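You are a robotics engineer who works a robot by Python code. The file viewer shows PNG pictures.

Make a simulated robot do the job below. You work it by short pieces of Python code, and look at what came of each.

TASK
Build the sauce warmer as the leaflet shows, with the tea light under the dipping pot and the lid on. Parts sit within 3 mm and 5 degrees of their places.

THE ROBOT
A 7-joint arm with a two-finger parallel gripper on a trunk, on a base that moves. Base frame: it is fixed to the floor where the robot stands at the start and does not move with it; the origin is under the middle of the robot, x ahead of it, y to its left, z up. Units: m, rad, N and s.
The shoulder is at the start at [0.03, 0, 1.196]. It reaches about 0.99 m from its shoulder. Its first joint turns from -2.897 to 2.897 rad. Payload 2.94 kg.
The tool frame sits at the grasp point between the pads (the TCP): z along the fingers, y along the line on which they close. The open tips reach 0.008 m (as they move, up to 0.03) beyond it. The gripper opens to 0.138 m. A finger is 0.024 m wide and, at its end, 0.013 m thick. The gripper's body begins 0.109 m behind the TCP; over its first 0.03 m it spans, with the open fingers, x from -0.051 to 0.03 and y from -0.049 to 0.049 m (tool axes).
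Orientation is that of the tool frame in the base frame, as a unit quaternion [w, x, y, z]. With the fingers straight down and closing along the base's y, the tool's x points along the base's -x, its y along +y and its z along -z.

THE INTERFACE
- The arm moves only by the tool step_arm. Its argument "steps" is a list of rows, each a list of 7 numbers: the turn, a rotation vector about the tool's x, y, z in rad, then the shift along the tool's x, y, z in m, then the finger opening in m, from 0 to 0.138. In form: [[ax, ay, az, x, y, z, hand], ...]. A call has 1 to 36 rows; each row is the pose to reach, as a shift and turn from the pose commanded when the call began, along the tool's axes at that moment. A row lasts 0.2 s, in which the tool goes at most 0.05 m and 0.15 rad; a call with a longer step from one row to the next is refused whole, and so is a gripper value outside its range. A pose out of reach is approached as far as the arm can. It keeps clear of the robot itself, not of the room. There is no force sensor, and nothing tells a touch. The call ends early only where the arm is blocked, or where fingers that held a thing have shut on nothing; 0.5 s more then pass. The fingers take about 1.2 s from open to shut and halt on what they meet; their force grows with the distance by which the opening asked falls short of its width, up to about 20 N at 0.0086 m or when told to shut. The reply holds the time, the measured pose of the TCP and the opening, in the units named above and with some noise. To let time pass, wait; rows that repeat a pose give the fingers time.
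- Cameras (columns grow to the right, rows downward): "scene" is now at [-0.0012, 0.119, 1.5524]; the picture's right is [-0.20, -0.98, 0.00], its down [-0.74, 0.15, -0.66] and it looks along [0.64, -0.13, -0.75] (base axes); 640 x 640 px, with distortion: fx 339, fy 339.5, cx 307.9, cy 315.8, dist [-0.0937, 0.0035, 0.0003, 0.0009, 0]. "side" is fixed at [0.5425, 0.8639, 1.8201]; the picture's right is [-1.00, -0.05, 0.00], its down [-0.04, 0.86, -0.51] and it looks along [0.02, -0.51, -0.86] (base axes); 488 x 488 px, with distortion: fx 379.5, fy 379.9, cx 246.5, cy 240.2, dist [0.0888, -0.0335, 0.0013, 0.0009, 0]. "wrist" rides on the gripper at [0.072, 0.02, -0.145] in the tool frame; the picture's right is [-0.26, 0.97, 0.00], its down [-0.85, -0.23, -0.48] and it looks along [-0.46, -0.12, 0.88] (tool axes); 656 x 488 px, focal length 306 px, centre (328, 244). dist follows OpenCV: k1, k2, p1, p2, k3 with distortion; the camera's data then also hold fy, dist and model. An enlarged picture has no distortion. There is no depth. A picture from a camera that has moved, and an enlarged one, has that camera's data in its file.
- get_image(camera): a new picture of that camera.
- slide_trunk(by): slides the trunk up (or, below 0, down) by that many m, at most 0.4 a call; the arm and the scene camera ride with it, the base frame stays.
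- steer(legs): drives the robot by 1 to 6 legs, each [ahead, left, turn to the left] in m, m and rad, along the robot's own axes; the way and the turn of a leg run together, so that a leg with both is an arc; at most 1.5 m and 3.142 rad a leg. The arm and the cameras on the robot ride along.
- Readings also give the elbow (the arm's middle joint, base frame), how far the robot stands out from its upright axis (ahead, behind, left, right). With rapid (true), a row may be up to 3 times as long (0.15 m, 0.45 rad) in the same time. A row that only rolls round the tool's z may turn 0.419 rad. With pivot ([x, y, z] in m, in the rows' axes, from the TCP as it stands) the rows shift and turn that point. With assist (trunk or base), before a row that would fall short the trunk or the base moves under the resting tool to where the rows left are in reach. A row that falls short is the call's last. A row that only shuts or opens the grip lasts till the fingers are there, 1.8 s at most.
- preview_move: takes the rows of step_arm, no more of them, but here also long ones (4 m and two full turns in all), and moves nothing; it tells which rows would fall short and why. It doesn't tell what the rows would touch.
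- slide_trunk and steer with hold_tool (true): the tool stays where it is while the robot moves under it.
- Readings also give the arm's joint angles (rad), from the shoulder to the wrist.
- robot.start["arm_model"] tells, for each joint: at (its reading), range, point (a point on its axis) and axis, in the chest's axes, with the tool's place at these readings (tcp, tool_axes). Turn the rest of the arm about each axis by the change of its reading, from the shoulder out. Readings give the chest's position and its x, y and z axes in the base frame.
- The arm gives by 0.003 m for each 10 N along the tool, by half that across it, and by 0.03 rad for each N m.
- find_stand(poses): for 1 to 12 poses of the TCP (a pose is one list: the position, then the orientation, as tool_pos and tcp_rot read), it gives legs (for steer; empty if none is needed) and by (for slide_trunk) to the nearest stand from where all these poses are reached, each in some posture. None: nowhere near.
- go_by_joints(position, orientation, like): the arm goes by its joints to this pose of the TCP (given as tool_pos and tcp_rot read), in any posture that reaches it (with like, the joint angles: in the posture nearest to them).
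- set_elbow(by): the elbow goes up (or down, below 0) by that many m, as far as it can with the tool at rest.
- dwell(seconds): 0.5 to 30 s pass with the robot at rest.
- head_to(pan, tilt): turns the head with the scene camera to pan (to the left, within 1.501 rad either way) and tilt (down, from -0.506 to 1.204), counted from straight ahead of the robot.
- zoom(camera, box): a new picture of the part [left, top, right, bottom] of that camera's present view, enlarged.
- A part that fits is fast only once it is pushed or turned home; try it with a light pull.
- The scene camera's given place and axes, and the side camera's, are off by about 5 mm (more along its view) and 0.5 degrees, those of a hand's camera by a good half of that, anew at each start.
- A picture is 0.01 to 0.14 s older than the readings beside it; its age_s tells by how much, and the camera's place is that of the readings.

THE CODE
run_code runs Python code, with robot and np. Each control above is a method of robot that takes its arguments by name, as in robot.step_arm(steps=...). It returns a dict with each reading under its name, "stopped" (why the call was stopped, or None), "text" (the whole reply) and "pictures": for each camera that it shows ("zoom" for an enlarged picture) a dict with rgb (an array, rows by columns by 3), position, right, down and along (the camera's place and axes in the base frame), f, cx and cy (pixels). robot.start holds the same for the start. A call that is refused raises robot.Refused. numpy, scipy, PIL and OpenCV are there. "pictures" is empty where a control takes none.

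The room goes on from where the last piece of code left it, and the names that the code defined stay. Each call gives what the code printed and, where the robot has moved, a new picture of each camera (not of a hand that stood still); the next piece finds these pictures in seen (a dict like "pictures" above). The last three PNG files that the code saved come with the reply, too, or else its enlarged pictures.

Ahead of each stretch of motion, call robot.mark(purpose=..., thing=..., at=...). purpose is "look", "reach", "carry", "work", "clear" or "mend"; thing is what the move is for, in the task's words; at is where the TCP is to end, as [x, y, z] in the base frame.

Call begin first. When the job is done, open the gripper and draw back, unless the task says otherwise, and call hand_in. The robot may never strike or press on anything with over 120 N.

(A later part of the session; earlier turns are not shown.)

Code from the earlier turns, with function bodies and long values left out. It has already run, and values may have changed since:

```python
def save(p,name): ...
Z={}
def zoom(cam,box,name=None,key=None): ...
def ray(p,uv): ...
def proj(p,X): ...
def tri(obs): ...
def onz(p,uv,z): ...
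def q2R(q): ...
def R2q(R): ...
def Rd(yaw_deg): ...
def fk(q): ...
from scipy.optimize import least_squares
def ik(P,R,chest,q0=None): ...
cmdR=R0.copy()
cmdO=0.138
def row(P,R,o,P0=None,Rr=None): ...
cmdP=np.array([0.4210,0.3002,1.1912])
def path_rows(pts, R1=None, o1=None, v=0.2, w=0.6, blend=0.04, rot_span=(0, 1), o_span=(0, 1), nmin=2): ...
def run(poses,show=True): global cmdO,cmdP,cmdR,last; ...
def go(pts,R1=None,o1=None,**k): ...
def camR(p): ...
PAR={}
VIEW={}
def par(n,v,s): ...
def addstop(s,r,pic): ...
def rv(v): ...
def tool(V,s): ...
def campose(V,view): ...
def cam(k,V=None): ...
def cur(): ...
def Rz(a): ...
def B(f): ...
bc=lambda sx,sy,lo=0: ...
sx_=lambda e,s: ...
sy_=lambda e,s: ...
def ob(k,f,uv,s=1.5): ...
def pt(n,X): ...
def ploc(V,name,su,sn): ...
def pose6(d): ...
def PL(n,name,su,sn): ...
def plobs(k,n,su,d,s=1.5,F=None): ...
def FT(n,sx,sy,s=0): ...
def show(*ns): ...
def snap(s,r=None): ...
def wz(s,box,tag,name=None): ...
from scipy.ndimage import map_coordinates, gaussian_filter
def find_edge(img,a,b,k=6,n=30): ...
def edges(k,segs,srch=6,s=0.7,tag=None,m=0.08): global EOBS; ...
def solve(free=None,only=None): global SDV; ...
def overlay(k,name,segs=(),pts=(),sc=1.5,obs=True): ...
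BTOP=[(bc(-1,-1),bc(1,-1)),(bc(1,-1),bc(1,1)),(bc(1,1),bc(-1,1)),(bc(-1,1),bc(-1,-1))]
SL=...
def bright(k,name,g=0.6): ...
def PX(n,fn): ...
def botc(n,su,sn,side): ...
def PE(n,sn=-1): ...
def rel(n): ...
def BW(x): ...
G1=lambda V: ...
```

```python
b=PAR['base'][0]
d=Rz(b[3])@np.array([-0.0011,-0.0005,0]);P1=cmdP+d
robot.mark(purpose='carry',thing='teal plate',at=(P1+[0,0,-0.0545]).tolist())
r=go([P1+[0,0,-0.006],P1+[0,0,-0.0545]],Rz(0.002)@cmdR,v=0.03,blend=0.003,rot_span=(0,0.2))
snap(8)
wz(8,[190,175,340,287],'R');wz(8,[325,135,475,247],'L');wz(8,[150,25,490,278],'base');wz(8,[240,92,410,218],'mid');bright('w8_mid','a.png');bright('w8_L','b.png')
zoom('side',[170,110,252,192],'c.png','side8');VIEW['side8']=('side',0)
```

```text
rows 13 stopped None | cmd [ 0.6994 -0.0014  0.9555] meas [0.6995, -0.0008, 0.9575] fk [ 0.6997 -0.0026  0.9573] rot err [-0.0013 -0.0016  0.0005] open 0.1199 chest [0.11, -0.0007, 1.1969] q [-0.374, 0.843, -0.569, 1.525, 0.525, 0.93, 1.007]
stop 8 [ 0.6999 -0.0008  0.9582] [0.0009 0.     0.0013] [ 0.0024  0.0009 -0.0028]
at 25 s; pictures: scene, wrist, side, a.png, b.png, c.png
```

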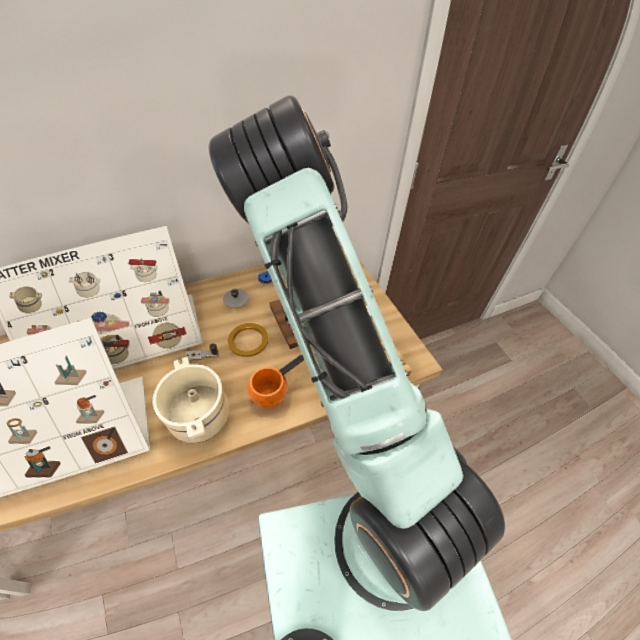

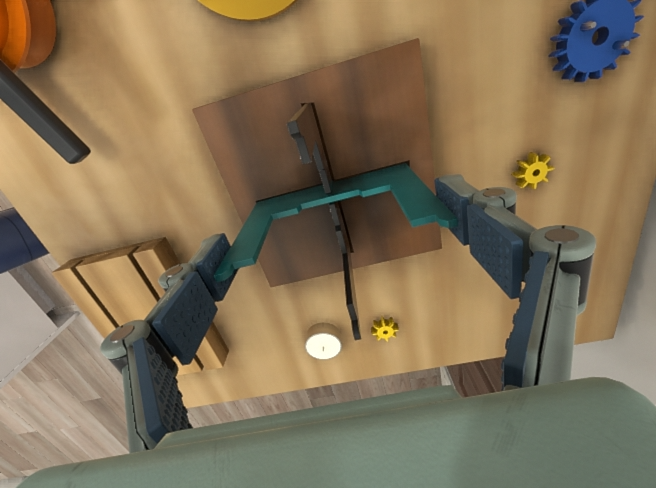

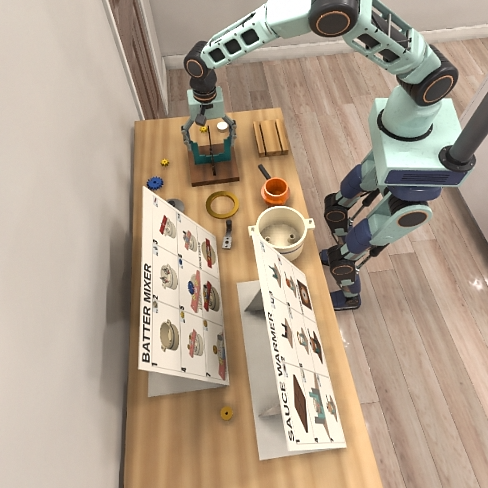

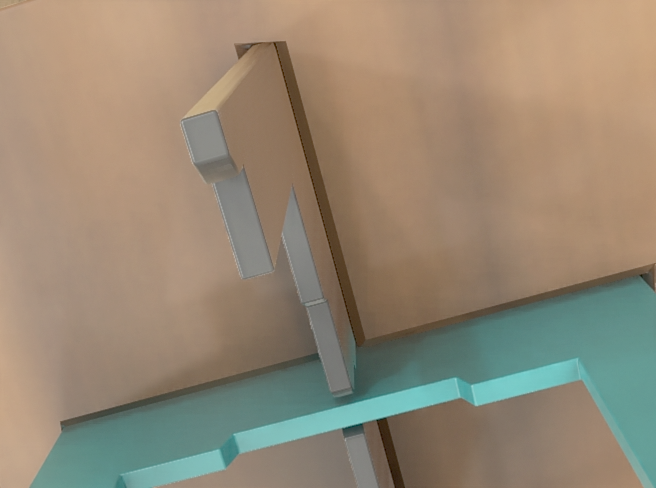

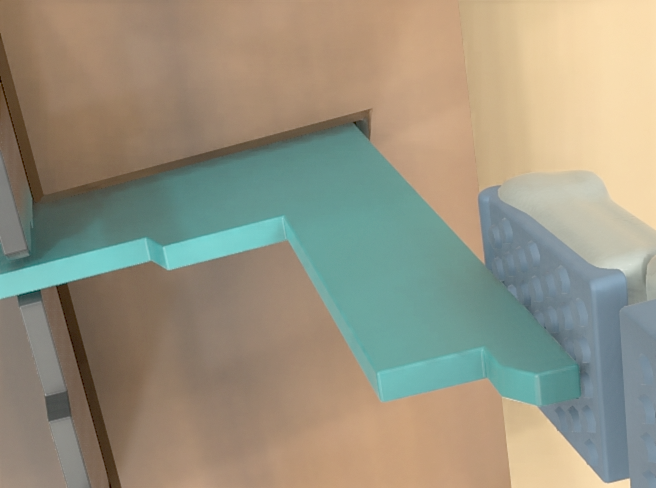

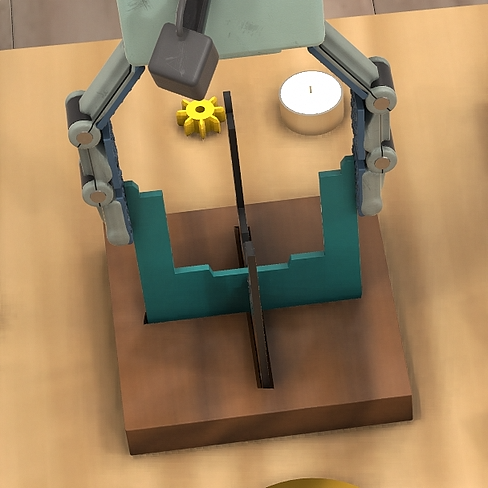

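```python
par('teal8',[0.70,0,0.970,0,0,0.2-np.pi/2],[.02,.02,.02,0.02,0.05,0.1]);par('blk8',[0.701,0,0.970,0,0,0.2],[.02,.02,.02,0.002,0.05,0.1])
plobs('w8_L','teal8',1,dict(top=((579,365),(581,397)),post=((377,372),(382,402)),bar=((283,215),(287,239)),tab=((483,347),(487,377)),rec=((163,246),(167,270))))
plobs('w8_mid','teal8',-1,dict(bar=((120,474),None),rec=((219,450),(225,468))))
plobs('w8_mid','blk8',1,dict(top=((181,120),(218,110)),post=((243,279),(274,271)),rec=((304,304),(326,299))))
ob('w8_L',sx_(1,1),(372,108),3);ob('w8_mid',sy_(1,-1),(234,45),3);ob('w8_mid',sy_(1,1),(287,41),3)
ks=['w8_L','w8_R','w8_mid','w8_base','side8'];solve(['stop8','teal8','blk8'],ks)
print(edges('w8_base',BTOP,4,tag='base'),edges('w8_R',PE('teal8')[1:],4,tag='p'),edges('w8_L',PE('teal8')[1:],4,tag='p'))
solve(['stop8','teal8','blk8'],ks);rel('teal8');rel('blk8');show('stop8')
def circ_pts(k,c,r,srch,arc=(0,360),n=90,thr=3):
    C=cam(k);img=gaussian_filter(Z[k]['rgb'].astype(float),(0.7,0.7,0));H_,W_=img.shape[:2];out=[]
    for a in np.radians(np.linspace(*arc,n,endpoint=False)):
        e=np.array([np.cos(a),np.sin(a),0]);tg=np.array([-e[1],e[0],0]);p=proj(C,c+r*e);d=proj(C,c+r*e+1e-4*tg)-p;d/=np.hypot(*d);nr=np.array([-d[1],d[0]])
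        if not(srch+3<p[0]<W_-srch-3 and srch+3<p[1]<H_-srch-3): continue
        ss=np.arange(-srch-1,srch+1.01,0.25);G=p[None,None]+ss[:,None,None]*nr+np.arange(-1,2)[None,:,None]*d
        pr=np.stack([map_coordinates(img[...,j],[G[...,1]-0.5,G[...,0]-0.5],order=1).mean(1) for j in range(3)],-1)
        gr=np.linalg.norm(pr[4:]-pr[:-4],axis=1);i=gr.argmax()
        if 2<=i<len(gr)-2 and gr[i]>thr: out.append(p+ss[2:-2][i]*nr)
    return np.array(out).reshape(-1,2)
def backz(C,uv,z):
    d=C['along']+np.outer((uv[:,0]-C['cx'])/C['f'],C['right'])+np.outer((uv[:,1]-C['cy'])/C['f'],C['down'])
    return C['position']+d*((z-C['position'][2])/d[:,2])[:,None]
def fit_circle(keys,x0,srchs=(8,5,3),fix=()):
    x=np.array(x0,float);fr=[i for i in range(4) if i not in fix]
    for s in srchs:
        D=[(cam(k),circ_pts(k,x[:3],x[3],s)) for k in keys]
        def f(y):
            xx=x.copy();xx[fr]=y
            return np.concatenate([(np.linalg.norm(backz(C,uv,xx[2])[:,:2]-xx[:2],axis=1)-xx[3])*1000 for C,uv in D])
        so=least_squares(f,x[fr],loss='cauchy',f_scale=0.2,x_scale=1e-3);x[fr]=so.x
    print('  circle',x,'med res mm',np.median(np.abs(so.fun)).round(3),[len(d[1]) for d in D]);return x
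def cpts(x,n=60): return [np.array([x[0]+x[3]*np.cos(a),x[1]+x[3]*np.sin(a),x[2]]) for a in np.linspace(0,2*np.pi,n)]
t=PAR['tea'][0];print(t,PAR['gear1'][0],'table',PAR['base'][0][2]-PAR['bdim'][0][1])
TEA=fit_circle(['w2_tea','w3_tea','w4_tea','w7_tea'],[t[0],t[1],t[2],0.0183])
overlay('w7_tea','a.png',pts=cpts(TEA)+cpts([TEA[0],TEA[1],0.8477,0.0192]))
rg0=tri([(cam('scene_ring'),(334,443.5)),(cam('side_ring'),(366.5,238)),(cam('wrist_base'),(563,138))]);print(rg0)
RING=fit_circle(['w4_ring','wrist_ring','w1_base','scene_ring','side_ring'],list(rg0[0])+[0.0515])
overlay('w4_ring','b.png',pts=cpts(RING)+cpts([RING[0],RING[1],0.8477,0.037]))
p0=tri([(cam('scene_pot'),(340,369.5)),(cam('side_pot'),(280.5,254))]);print(p0)
POT=fit_circle(['scene_pot','side_pot','wrist_pot','w1_pot','s1_pot','w2_pot'],list(p0[0])+[0.0325],(4,3,3))
overlay('w1_pot','c.png',pts=cpts(POT)+cpts([POT[0],POT[1],POT[2],0.0365]))
```

```text
rms 0.62 22 0
4 1 1
rms 0.57 22 6
top [ -1.2  -0.2 101.5]
bottom [ -0.9  -0.1 -11.7]
bottom + [ 58.8  -0.3 -11.6]
bottom - [-60.7  -0.  -11.8]
top [ -1.2   0.2 102.1]
bottom [ -0.    0.1 -11.1]
bottom + [  0.6  59.9 -11.2]
bottom - [ -0.7 -59.6 -11.1]
stop8 [-0.      0.0002 -0.0011  0.0003  0.0001  0.0002] +- [0.0002 0.0002 0.0003 0.001  0.001  0.0008]
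[ 0.6825 -0.1761  0.8632] [ 0.7487 -0.1649  0.8575] table 0.8477627624487015
  circle [ 0.6827 -0.176   0.8631  0.018 ] med res mm 0.058 [90, 90, 90, 90]
(array([0.6572, 0.1611, 0.8542]), array([0.0006, 0.0007, 0.0006]))
  circle [0.6575 0.1613 0.8562 0.0519] med res mm 0.106 [90, 90, 90, 90, 90]
(array([0.4924, 0.1289, 0.9085]), array([0.0001, 0.0001]))
  circle [0.4926 0.1289 0.9095 0.0321] med res mm 0.167 [90, 90, 90, 90, 90, 45]
at 25 s; pictures: a.png, b.png, c.png
```

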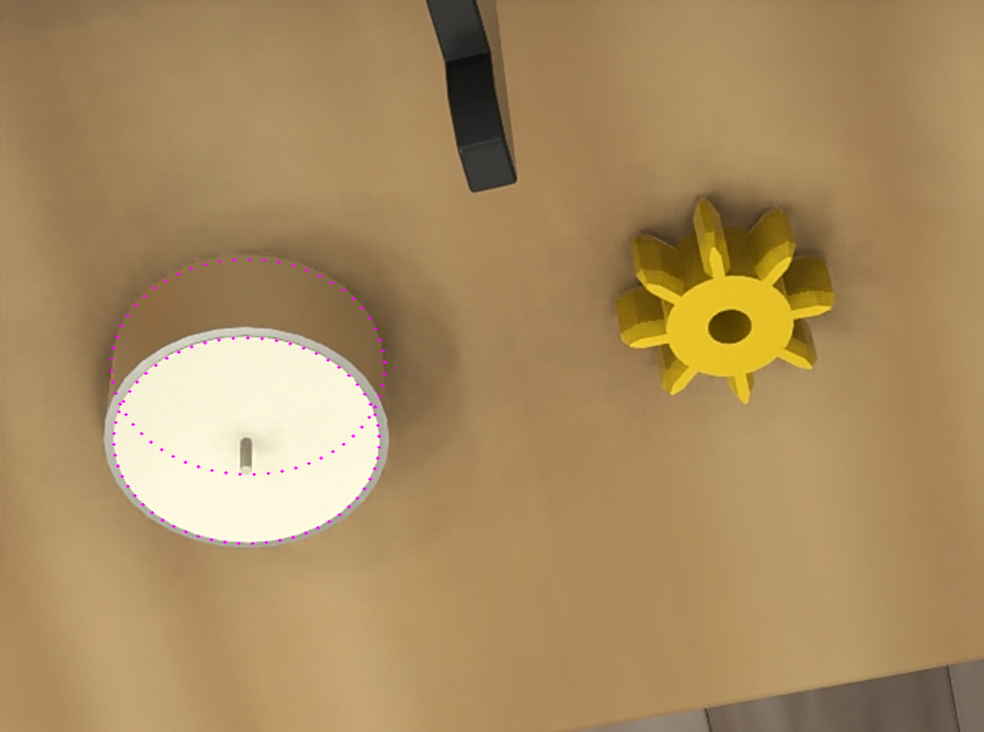

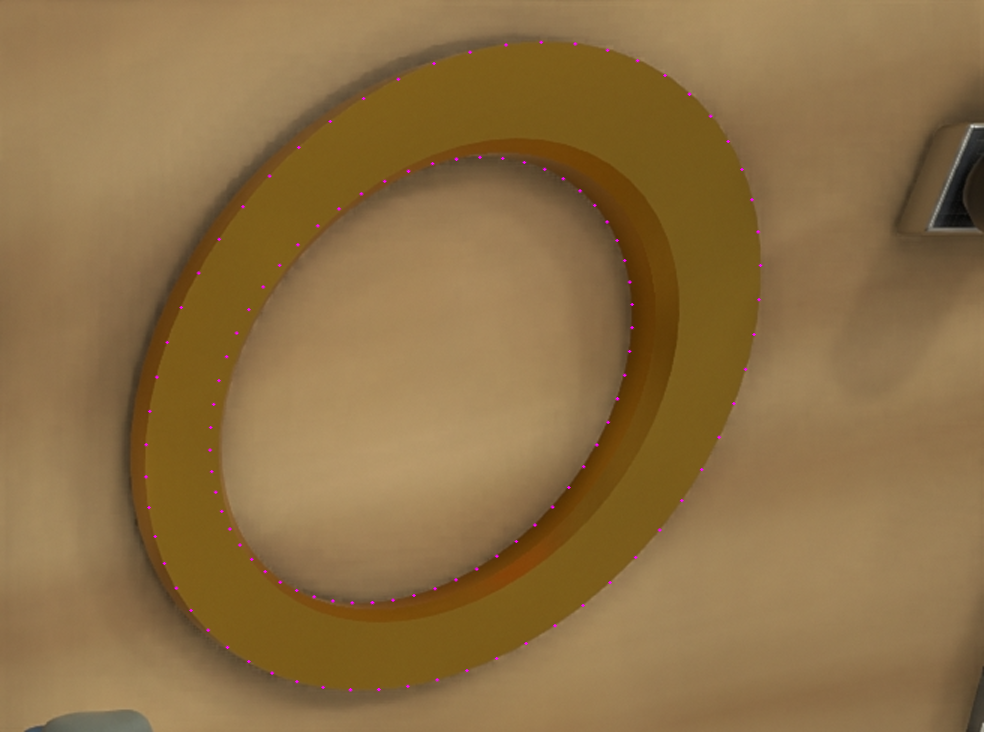

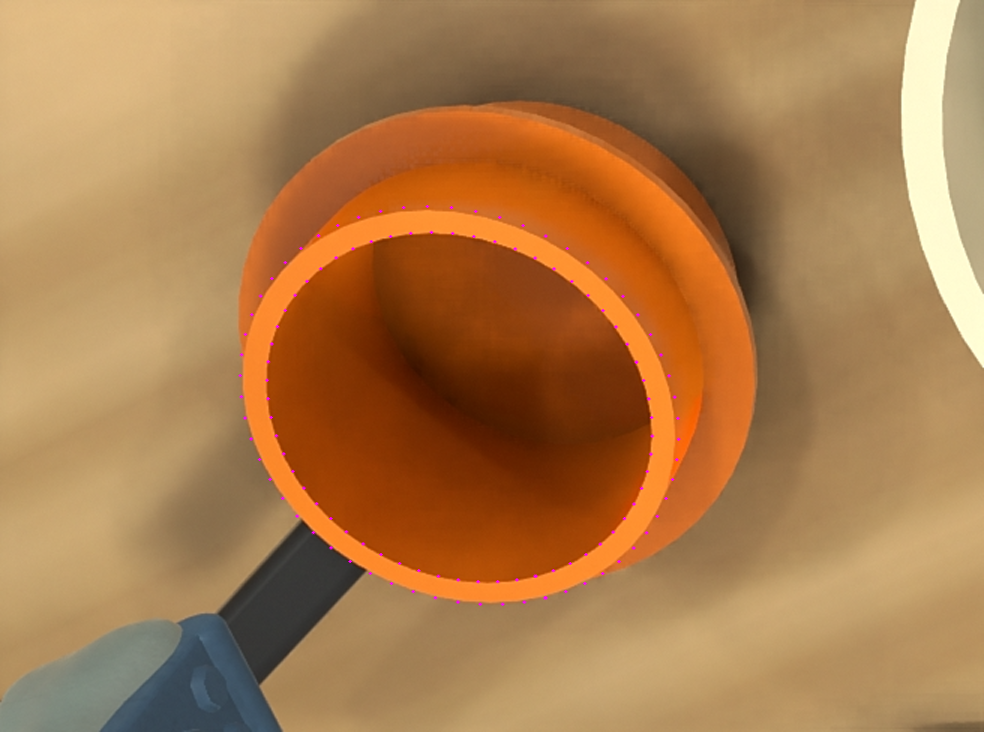

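```python
def onplate(k,n,uv,sn=-1):
    V=cur();P,R=pose6(V[n]);o,d=ray(cam(k),uv);o=R.T@(o-P);d=R.T@d;return (o+d*(sn*V['pdim'][7]-o[0])/d[0])*1000
for k,uv in [('w7_mid',(233,434)),('w7_mid',(456,377)),('side7',(202,209)),('side7',(278,200))]: print('recess floor',onplate(k,'teal7',uv))
robot.mark(purpose='clear',thing='teal plate',at=cmdP.tolist())
r=run([(cmdP,cmdR,0.138)])
YAW=np.degrees(PAR['base'][0][3])-45
robot.mark(purpose='reach',thing='tea light',at=[float(TEA[0]),float(TEA[1]),0.88])
r=go([[cmdP[0],cmdP[1],1.035],[TEA[0],TEA[1]-0.0005,1.035],[TEA[0],TEA[1]-0.0005,0.91]],Rd(YAW),0.06,v=0.16,blend=0.035,rot_span=(0.17,0.75),o_span=(0.2,0.8))
snap(9);wz(9,[215,150,455,329],'tea','a.png')
zoom('side',[182,80,264,162],'b.png','side9');VIEW['side9']=('side',0)
zoom('scene',[255,255,361,361],'c.png','s9_base');VIEW['s9_base']=('scene',1)
```

```text
recess floor [ -1.859  -20.5963 -73.095 ]
recess floor [ -1.859   20.4055 -73.0865]
recess floor [ -1.859   19.6505 -73.5518]
recess floor [ -1.859  -20.538  -73.3422]
rows 1 stopped None | cmd [ 0.6994 -0.0014  0.9555] meas [0.699, 0.0002, 0.9531] fk [ 0.6993 -0.0029  0.9553] rot err [-0.0013 -0.0016  0.0005] open 0.1377 chest [0.1102, -0.0007, 1.1968] q [-0.372, 0.845, -0.567, 1.527, 0.527, 0.927, 1.005]
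rows 15 stopped None | cmd [ 0.6827 -0.1765  0.91  ] meas [0.6831, -0.1768, 0.9102] fk [ 0.6847 -0.1788  0.911 ] rot err [ 0.0038 -0.0012  0.0001] open 0.0606 chest [0.1102, -0.0007, 1.1965] q [0.049, 0.916, -0.412, 1.468, 0.44, 0.85, -0.023]
stop 9 [ 0.6839 -0.1768  0.911 ] [ 0.0016 -0.0001  0.0016] [-0.0006  0.0028 -0.0009]
at 29 s; pictures: scene, wrist, side, a.png, b.png, c.png
```

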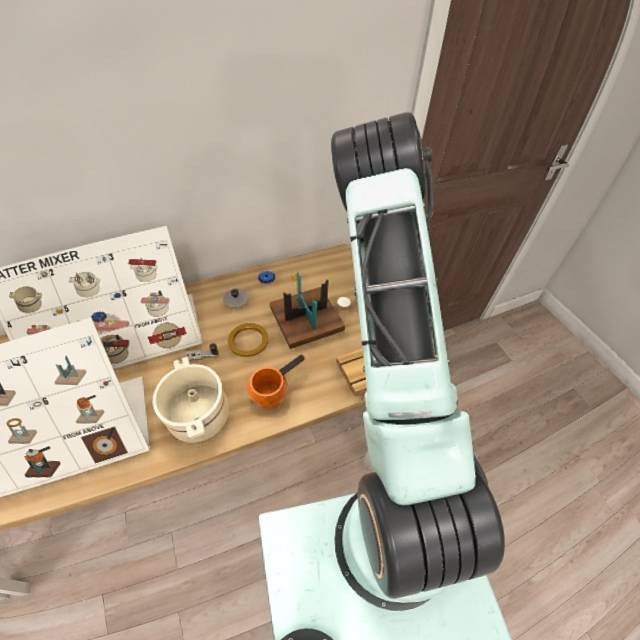

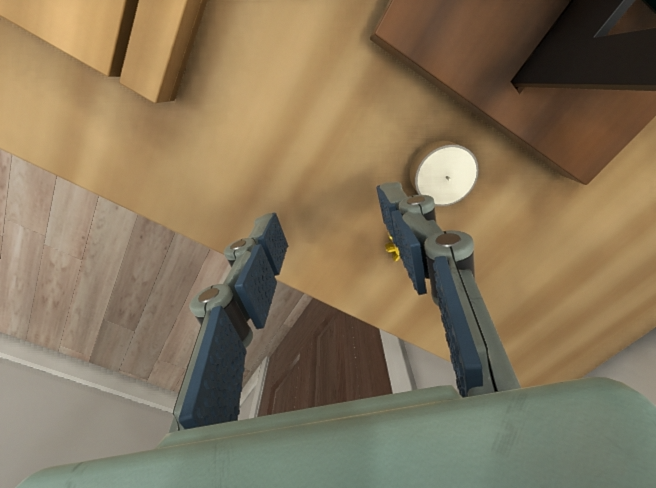

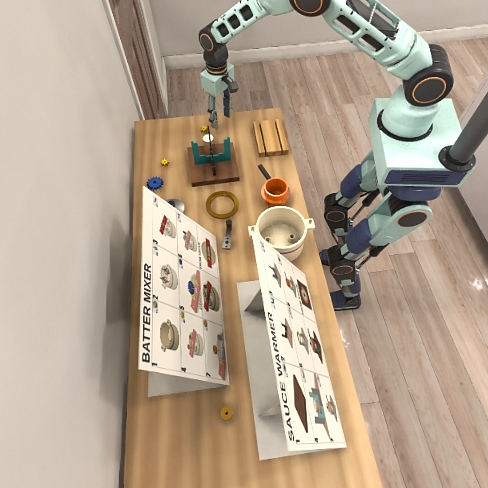

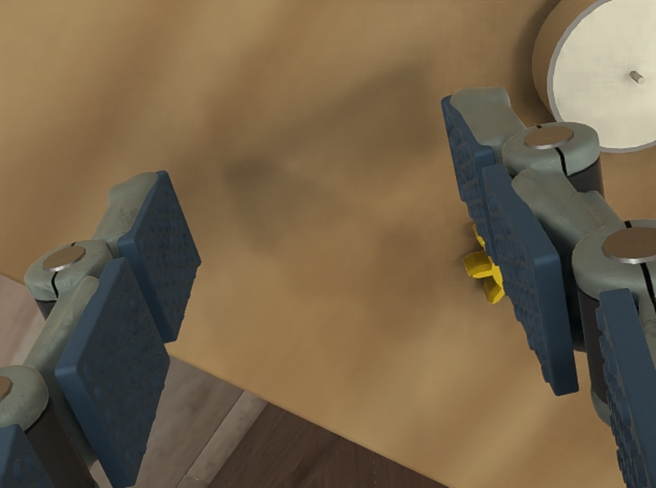

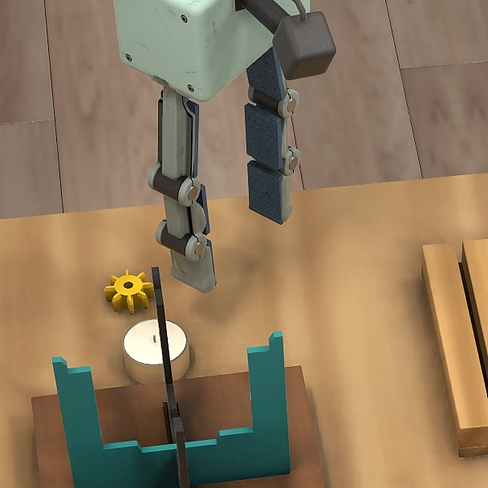

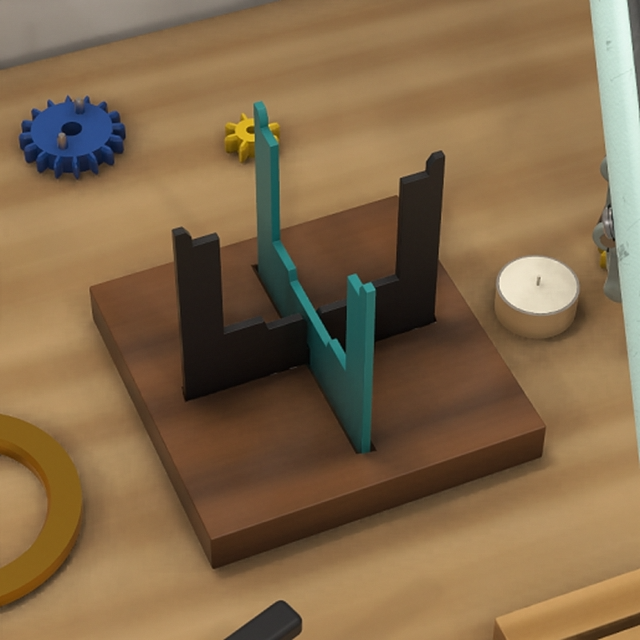

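```python
wz(9,[375,125,515,229],'tea2');wz(9,[340,0,656,235],'base')
x=tri([(cam('w9_all'),(446.5,175)),(cam('side9'),(155,343)),(cam('s9_base'),(537,283))]);print(x)
print(edges('w9_base',BTOP[:2]+BTOP[3:],4,tag='base'));solve(['stop9'],['w9_base']);show('stop9')
TEA2=fit_circle(['w9_tea2','side9','s9_base'],list(x[0][:2])+[TEA[2],0.018],(5,3,3),fix=(2,3))
b=PAR['base'][0];print('in base axes',Rz(b[3]).T@(TEA2[:3]-b[:3]),'gear rel',Rz(b[3]).T@(PAR['gear1'][0]-TEA2[:3]))
overlay('w9_base','a.png',BTOP,pts=cpts(TEA2))
zoom('scene',[140,250,370,480],None,'s9_all');VIEW['s9_all']=('scene',1)
LID0=tri([(cam('scene_ring'),(267,233)),(cam('w1_base'),(534,335))])[0];print(LID0)
overlay('s9_all','b.png',BTOP,pts=cpts(TEA2,20)+cpts(RING,30)+cpts(POT,30)+cpts(list(LID0)+[0.0365],30)+[PAR['gear2'][0]])
# fingertip reach at this opening, from the joint discs
def in_tool(k,uv,x):
    V=cur();Pt,Rt=tool(V,VIEW[k][1]);o,d=ray(cam(k),uv);o=Rt.T@(o-Pt);d=Rt.T@d;return o+d*(x-o[0])/d[0]
d1=PAR['disc1'][0];print(d1,PAR['padA'][0],in_tool('w9_tea',(63.5,258),d1[0]),in_tool('w9_tea',(548,136),d1[0]))
print(in_tool('w4_all',(173,272.5),d1[0]),in_tool('w4_all',(494,192.5),d1[0]))
```

```text
(array([ 0.7268, -0.1133,  0.8622]), array([0.0013, 0.0004, 0.0011]))
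2
rms 0.29 0 2
stop9 [-0.0001  0.0003  0.      0.      0.     -0.0002] +- [0.0004 0.0002 0.0004 0.001  0.001  0.0009]
  circle [ 0.7269 -0.1132  0.8631  0.018 ] med res mm 0.169 [44, 86, 90]
in base axes [ 0.0031 -0.1158 -0.0056] gear rel [ 0.011  -0.055  -0.0055]
[0.8088 0.1837 0.8557]
[ 0.0131  0.0818 -0.028 ] [0.012  0.0683 0.0077] [ 0.0131 -0.0436 -0.0077] [ 0.0131  0.0436 -0.0074]
[ 0.0131 -0.0724 -0.0209] [ 0.0131  0.0725 -0.0197]
at 29 s; pictures: a.png, b.png
```

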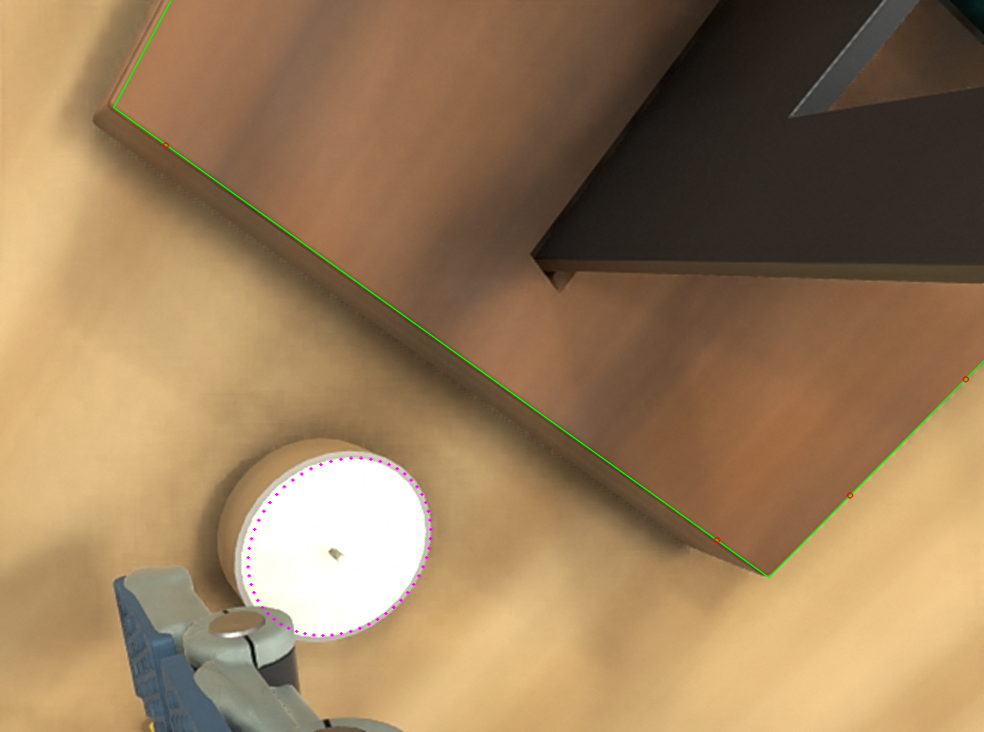

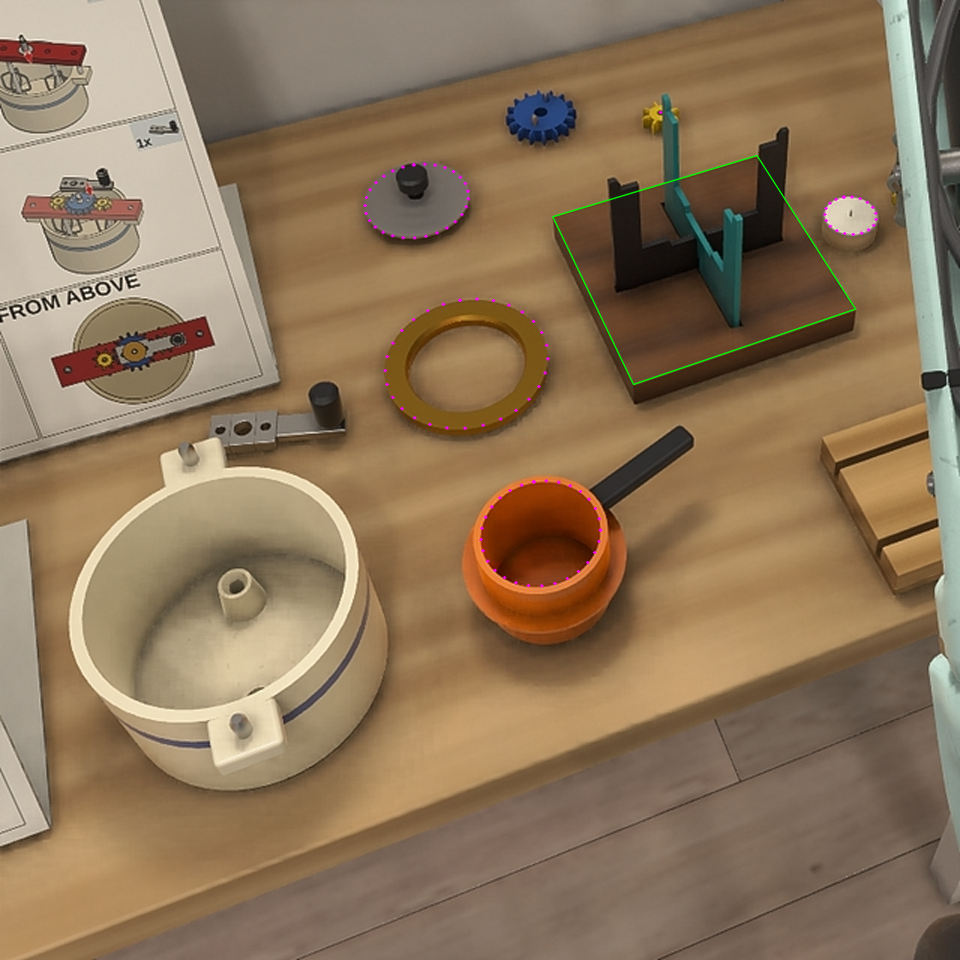

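```python
g=np.array([0.7258,-0.1138,0.8805])
robot.mark(purpose='reach',thing='tea light',at=g.tolist())
r=go([[g[0],g[1],0.912],g],Rd(-62),0.058,v=0.08,blend=0.012,rot_span=(0,0.65))
snap(10);wz(10,[215,130,455,309],'tea','a.png')
```

```text
rows 10 stopped None | cmd [ 0.7258 -0.1138  0.8805] meas [0.7261, -0.1127, 0.8802] fk [ 0.7259 -0.1161  0.8813] rot err [0.0038 0.0024 0.0026] open 0.0576 chest [0.1102, -0.0007, 1.1965] q [-0.099, 1.047, -0.492, 1.339, 0.555, 0.895, 0.55]
stop 10 [ 0.7268 -0.1126  0.88  ] [ 0.0015  0.0002 -0.0003] [ 0.0005 -0.0002 -0.0008]
at 32 s; pictures: scene, wrist, side, a.png
```

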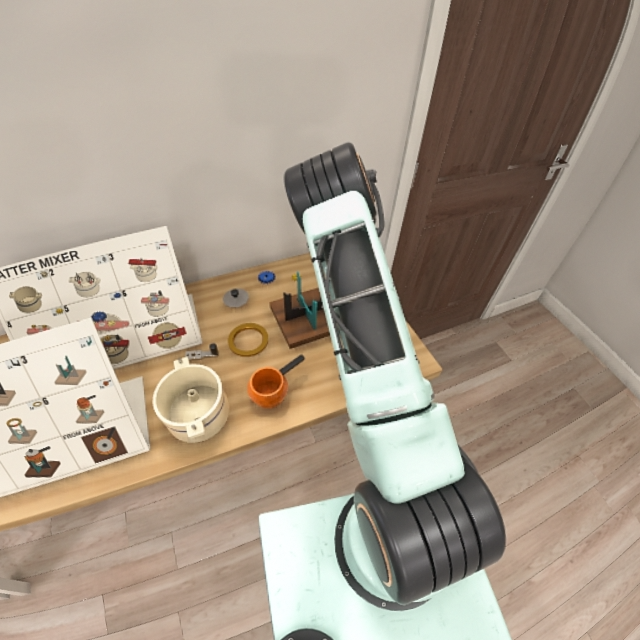

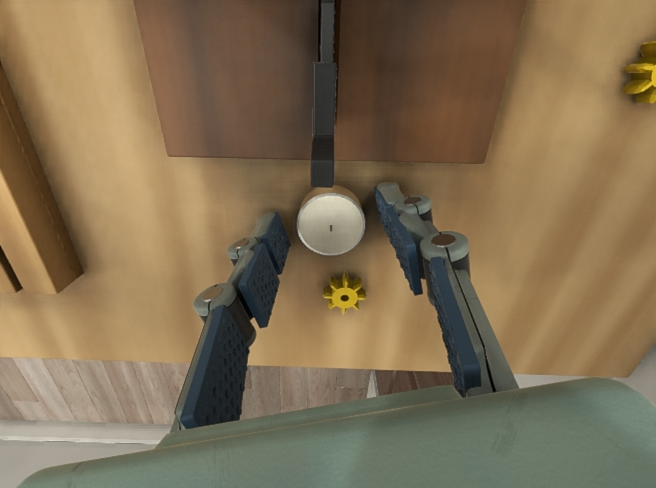

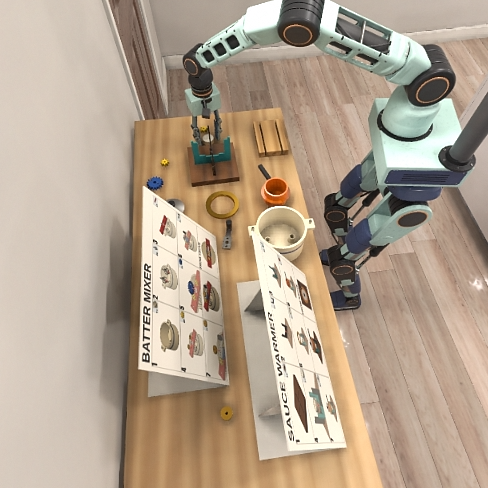

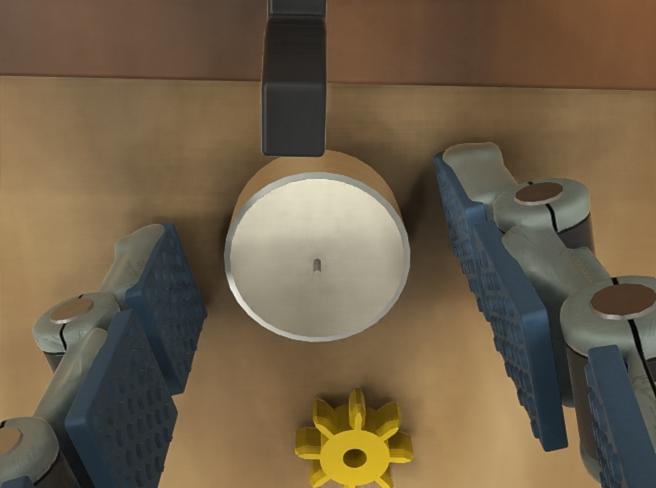

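```python
r=run([(cmdP,cmdR,0.032)])
assert 0.034<r['opening']<0.041
b=PAR['base'][0];CEN=BW([-0.0007,0.0001,0]);print(CEN)
g=np.array([CEN[0]-0.0005,CEN[1]-0.0007,0.944])
robot.mark(purpose='carry',thing='tea light',at=[float(g[0]),float(g[1]),0.93])
r=go([[cmdP[0],cmdP[1],1.025],[g[0],g[1],1.025],g],Rd(YAW),v=0.14,blend=0.025,rot_span=(0.25,0.72))
snap(11);wz(11,[215,130,455,309],'tea','a.png');wz(11,[100,0,560,342],'base')
zoom('side',[170,110,252,192],'b.png','side11');VIEW['side11']=('side',0)
```

```text
rows 1 stopped None | cmd [ 0.7258 -0.1138  0.8805] meas [0.7262, -0.1125, 0.8803] fk [ 0.7268 -0.1161  0.8818] rot err [0.0038 0.0024 0.0026] open 0.0383 chest [0.1102, -0.0007, 1.1965] q [-0.099, 1.047, -0.492, 1.337, 0.555, 0.895, 0.55]
[ 0.7001 -0.0004  0.8686]
rows 15 stopped None | cmd [ 0.6996 -0.0011  0.944 ] meas [0.7003, -0.001, 0.9437] fk [ 0.7001 -0.0035  0.9431] rot err [ 0.0038 -0.0012  0.0039] open 0.0383 chest [0.1101, -0.0007, 1.1971] q [-0.281, 0.833, -0.428, 1.527, 0.417, 0.873, 0.29]
stop 11 [ 0.7004 -0.001   0.9442] [ 0.0003 -0.0001  0.001 ] [ 0.0004  0.001  -0.0014]
at 36 s; pictures: scene, wrist, side, a.png, b.png
```

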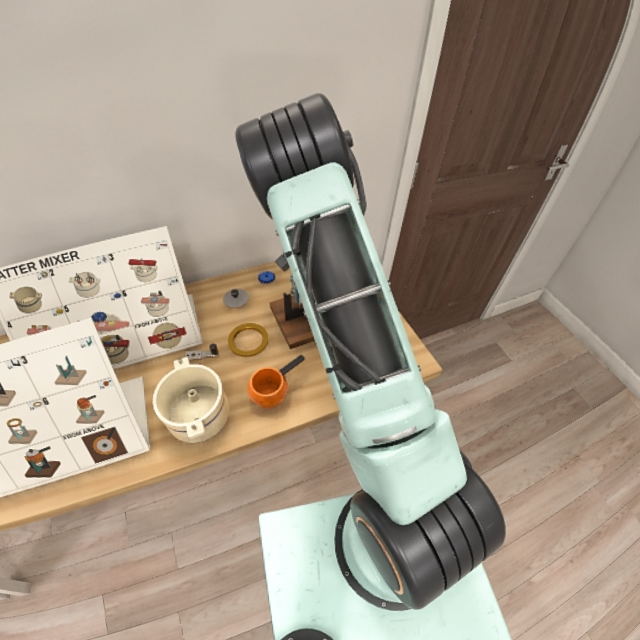

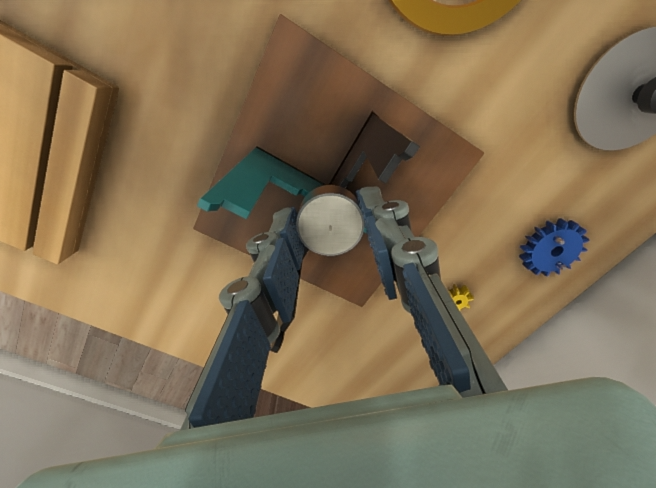

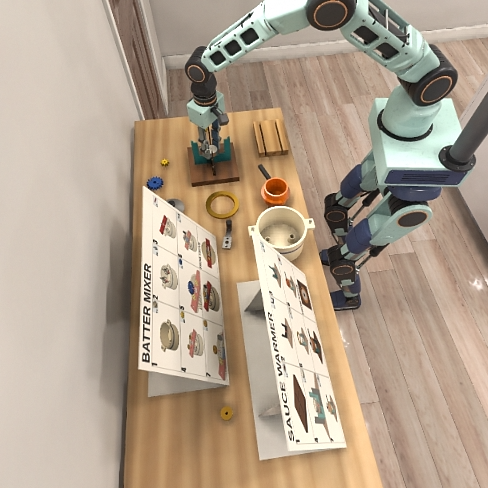

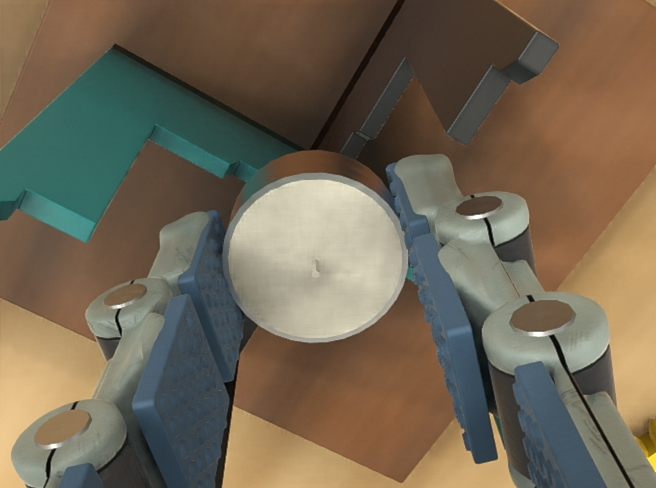

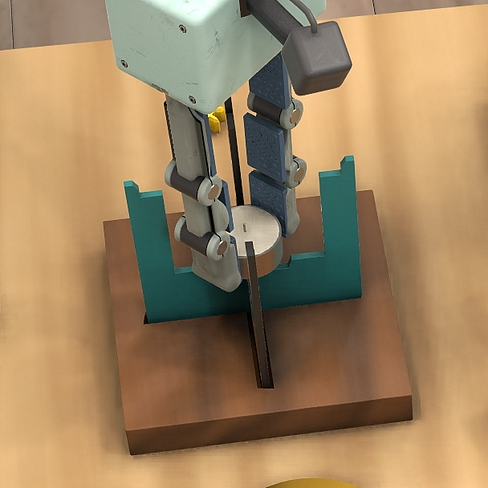

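```python
wz(11,[516,10,656,160],'lid')
par('teal11',PAR['teal8'][0],[.002,.002,.001,0.02,0.002,0.02]);par('blk11',PAR['blk8'][0],[.002,.002,.001,0.002,0.02,0.02])
plobs('w11_tea','teal11',-1,dict(bar=((155,124),(148,139)),post=((97,222),(87,242)),tab=((25,190),(16,208)),rec=((230,164),(224,179))))
plobs('w11_tea','blk11',1,dict(top=((538,31),(559,43)),post=((447,133),(467,144)),bar=((405,57),None)))
print(edges('w11_base',BTOP,4,tag='base'));solve(['stop11','teal11','blk11'],['w11_base','w11_tea']);show('stop11');rel('teal11');rel('blk11')
def inb(X): 
    b=PAR['base'][0];return (Rz(b[3]).T@(np.array(X[:3])-b[:3])*1000).round(1)
x0=backz(cam('w11_tea'),np.array([[315.5,259.]]),0.9268)[0]
T3=fit_circle(['w11_tea'],list(x0)+[0.018],(4,3,2),fix=(3,));print(inb(T3))
overlay('w11_base','a.png',BTOP,pts=cpts(T3));overlay('side11','b.png',BTOP,pts=cpts(T3),sc=2)
```

```text
4
rms 0.53 13 4
stop11 [-0.0003  0.0003 -0.0008  0.0004  0.0002  0.0001] +- [0.0002 0.0002 0.0003 0.001  0.001  0.0009]
top [ -1.1  -0.1 101.3]
bottom [ -0.8  -0.1 -11.9]
bottom + [ 58.9   0.2 -11.7]
bottom - [-60.6  -0.4 -12. ]
top [ -0.7   0.1 101.6]
bottom [ -0.3  -0.1 -11.6]
bottom + [ -0.3  59.7 -11.7]
bottom - [ -0.4 -59.8 -11.5]
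  circle [ 0.7005 -0.0011  0.9261  0.018 ] med res mm 0.046 [88]
[-0.5 -0.7 57.5]
at 36 s; pictures: a.png, b.png
```

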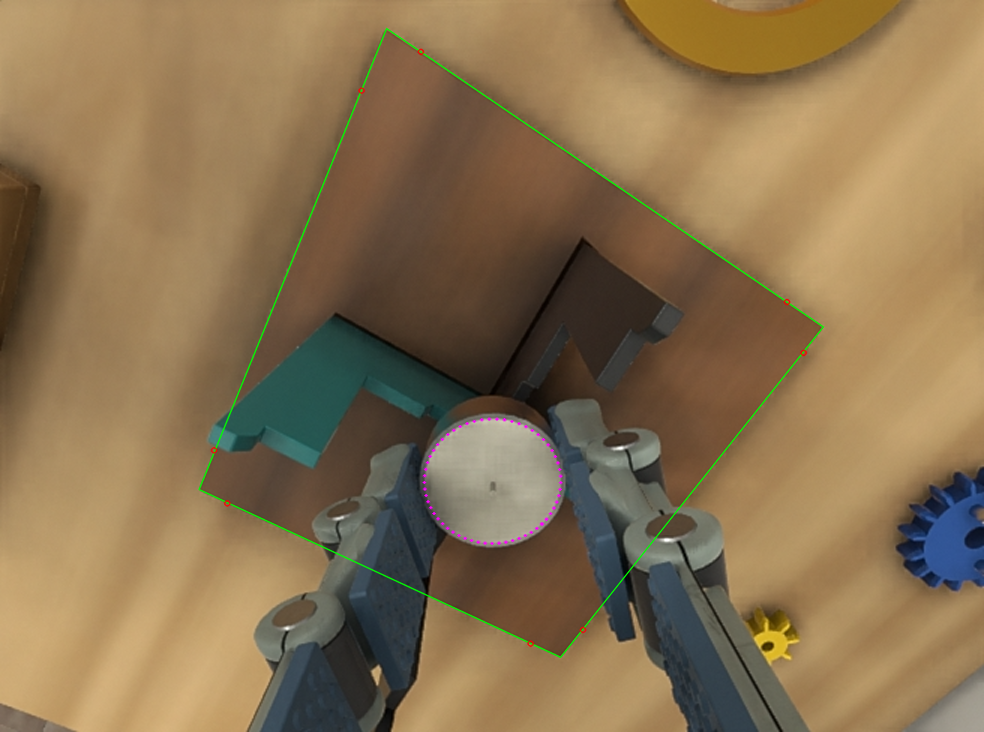

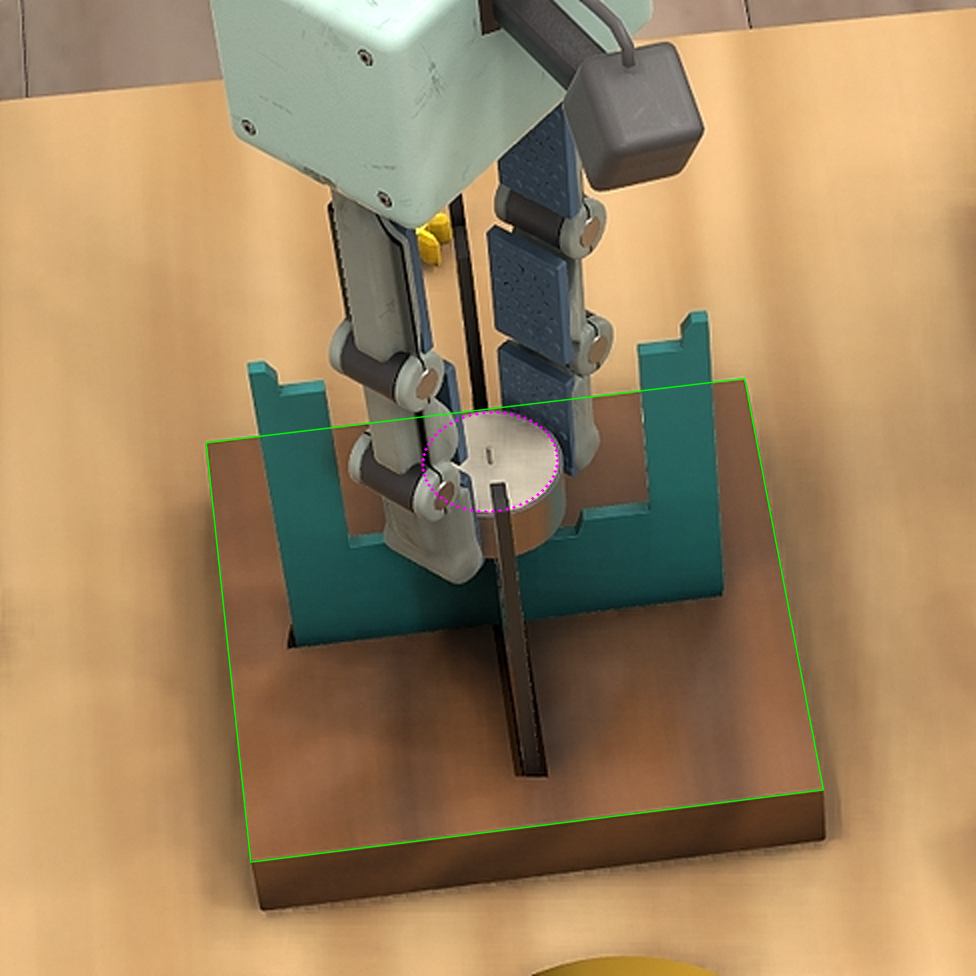

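```python
d1=PAR['disc1'][0];d2=PAR['disc2'][0]
print(in_tool('w11_tea',(125,294),d1[0]),in_tool('w11_tea',(478,206),d1[0]),in_tool('w11_tea',(62,427),d2[0])[2]-d2[2],in_tool('w11_tea',(543,316),d2[0])[2]-d2[2])
b=PAR['base'][0]
P1=cmdP+Rz(b[3])@np.array([-0.0002,0.0005,0])
robot.mark(purpose='carry',thing='tea light',at=(P1+[0,0,-0.014]).tolist())
r=go([P1+[0,0,-0.004],P1+[0,0,-0.014]],v=0.025,blend=0.002)
snap(12);wz(12,[215,130,455,309],'tea','a.png');wz(12,[100,0,560,342],'base')
print(edges('w12_base',BTOP,4,tag='base'));solve(['stop12'],['w12_base'])
x0=backz(cam('w12_tea'),np.array([[315.5,259.]]),0.9126)[0]
T4=fit_circle(['w12_tea'],list(x0)+[0.018],(4,3,2),fix=(3,));print(inb(T4))
```

```text
[ 0.0131 -0.0321 -0.0063] [ 0.0131  0.0319 -0.0066] 0.021569298281846908 0.021394338777541377
rows 6 stopped None | cmd [ 0.6993 -0.0006  0.93  ] meas [0.6992, 0.0009, 0.931] fk [ 0.6989 -0.0004  0.931 ] rot err [ 0.0038 -0.0012  0.0039] open 0.0383 chest [0.11, -0.0007, 1.1972] q [-0.279, 0.85, -0.417, 1.534, 0.426, 0.848, 0.288]
stop 12 [0.6986 0.0006 0.9314] [-0.0012 -0.0005  0.0008] [-0.0002  0.0015 -0.0009]
4
rms 0.41 0 4
  circle [0.699  0.0007 0.9133 0.018 ] med res mm 0.04 [90]
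[-1.5  1.3 44.7]
at 37 s; pictures: scene, wrist, side, a.png
```

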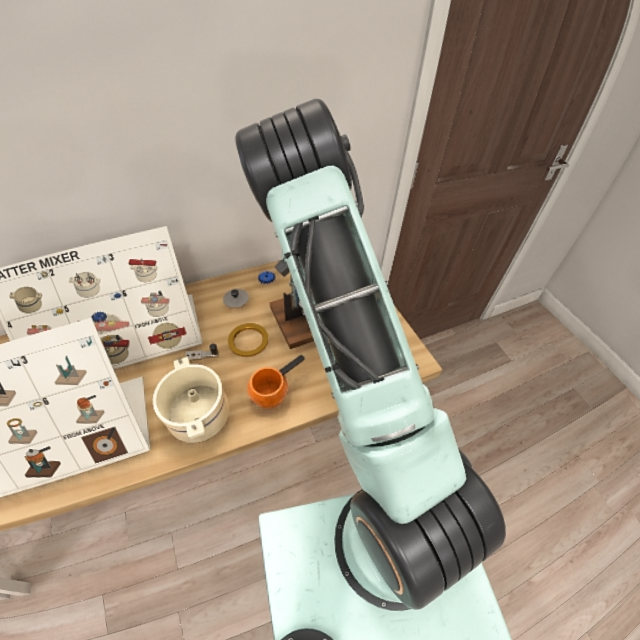

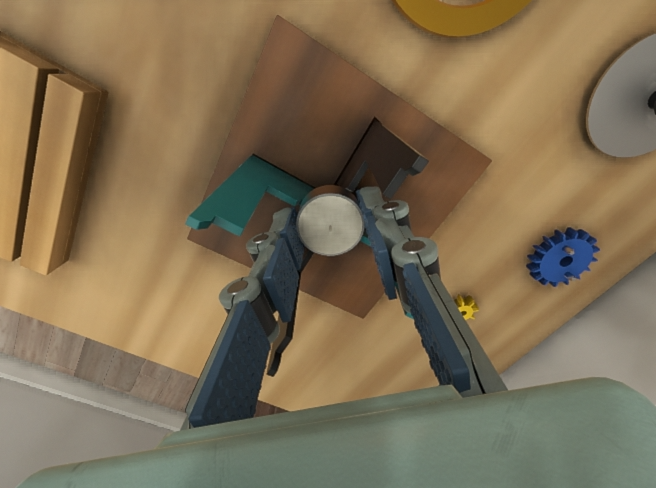

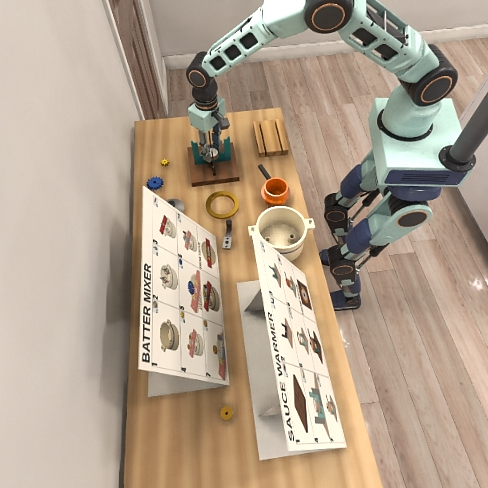

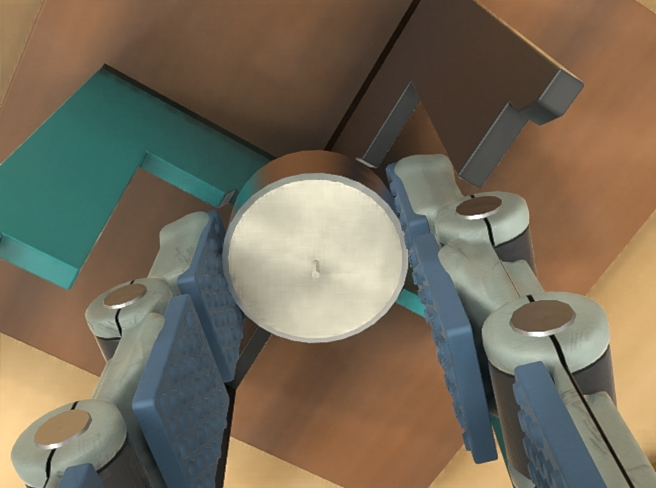

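```python
P1=cmdP+Rz(b[3])@np.array([0.0009,-0.0010,0.0003])
r=run([(P1,cmdR,cmdO)])
robot.mark(purpose='clear',thing='tea light',at=cmdP.tolist())
r=run([(cmdP,cmdR,0.054)])
robot.mark(purpose='reach',thing='ring',at=[float(RING[0]),float(RING[1]),0.87])
r=go([[cmdP[0],cmdP[1],1.035],[RING[0],RING[1]-0.0005,1.035],[RING[0],RING[1]-0.0005,0.905]],Rd(YAW),0.122,v=0.16,blend=0.03,o_span=(0.3,0.8))
snap(13);wz(13,[175,100,485,331],'ring','a.png')
zoom('side',[170,110,252,192],'b.png','side13');VIEW['side13']=('side',0)
```

```text
rows 1 stopped None | cmd [ 0.7003 -0.0014  0.9303] meas [0.6988, 0.0007, 0.9309] fk [ 0.7003 -0.0014  0.9311] rot err [0.0063 0.0002 0.0039] open 0.0383 chest [0.1099, -0.0006, 1.1971] q [-0.276, 0.853, -0.417, 1.527, 0.426, 0.852, 0.286]
rows 1 stopped None | cmd [ 0.7003 -0.0014  0.9303] meas [0.6994, 0.0, 0.9301] fk [ 0.6995 -0.0017  0.9295] rot err [-0.0013  0.0025  0.0039] open 0.054 chest [0.1101, -0.0008, 1.1971] q [-0.283, 0.857, -0.422, 1.527, 0.421, 0.852, 0.293]
rows 15 stopped None | cmd [0.6575 0.1608 0.905 ] meas [0.6587, 0.1633, 0.9057] fk [0.6592 0.1606 0.9057] rot err [-0.0025 -0.0013  0.002 ] open 0.1218 chest [0.1103, -0.0007, 1.1972] q [-0.569, 0.857, -0.379, 1.602, 0.412, 0.761, 0.592]
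stop 13 [0.6587 0.1625 0.906 ] [-0.0001 -0.0015  0.0006] [ 0.001  -0.0007 -0.002 ]
at 42 s; pictures: scene, wrist, side, a.png, b.png
```

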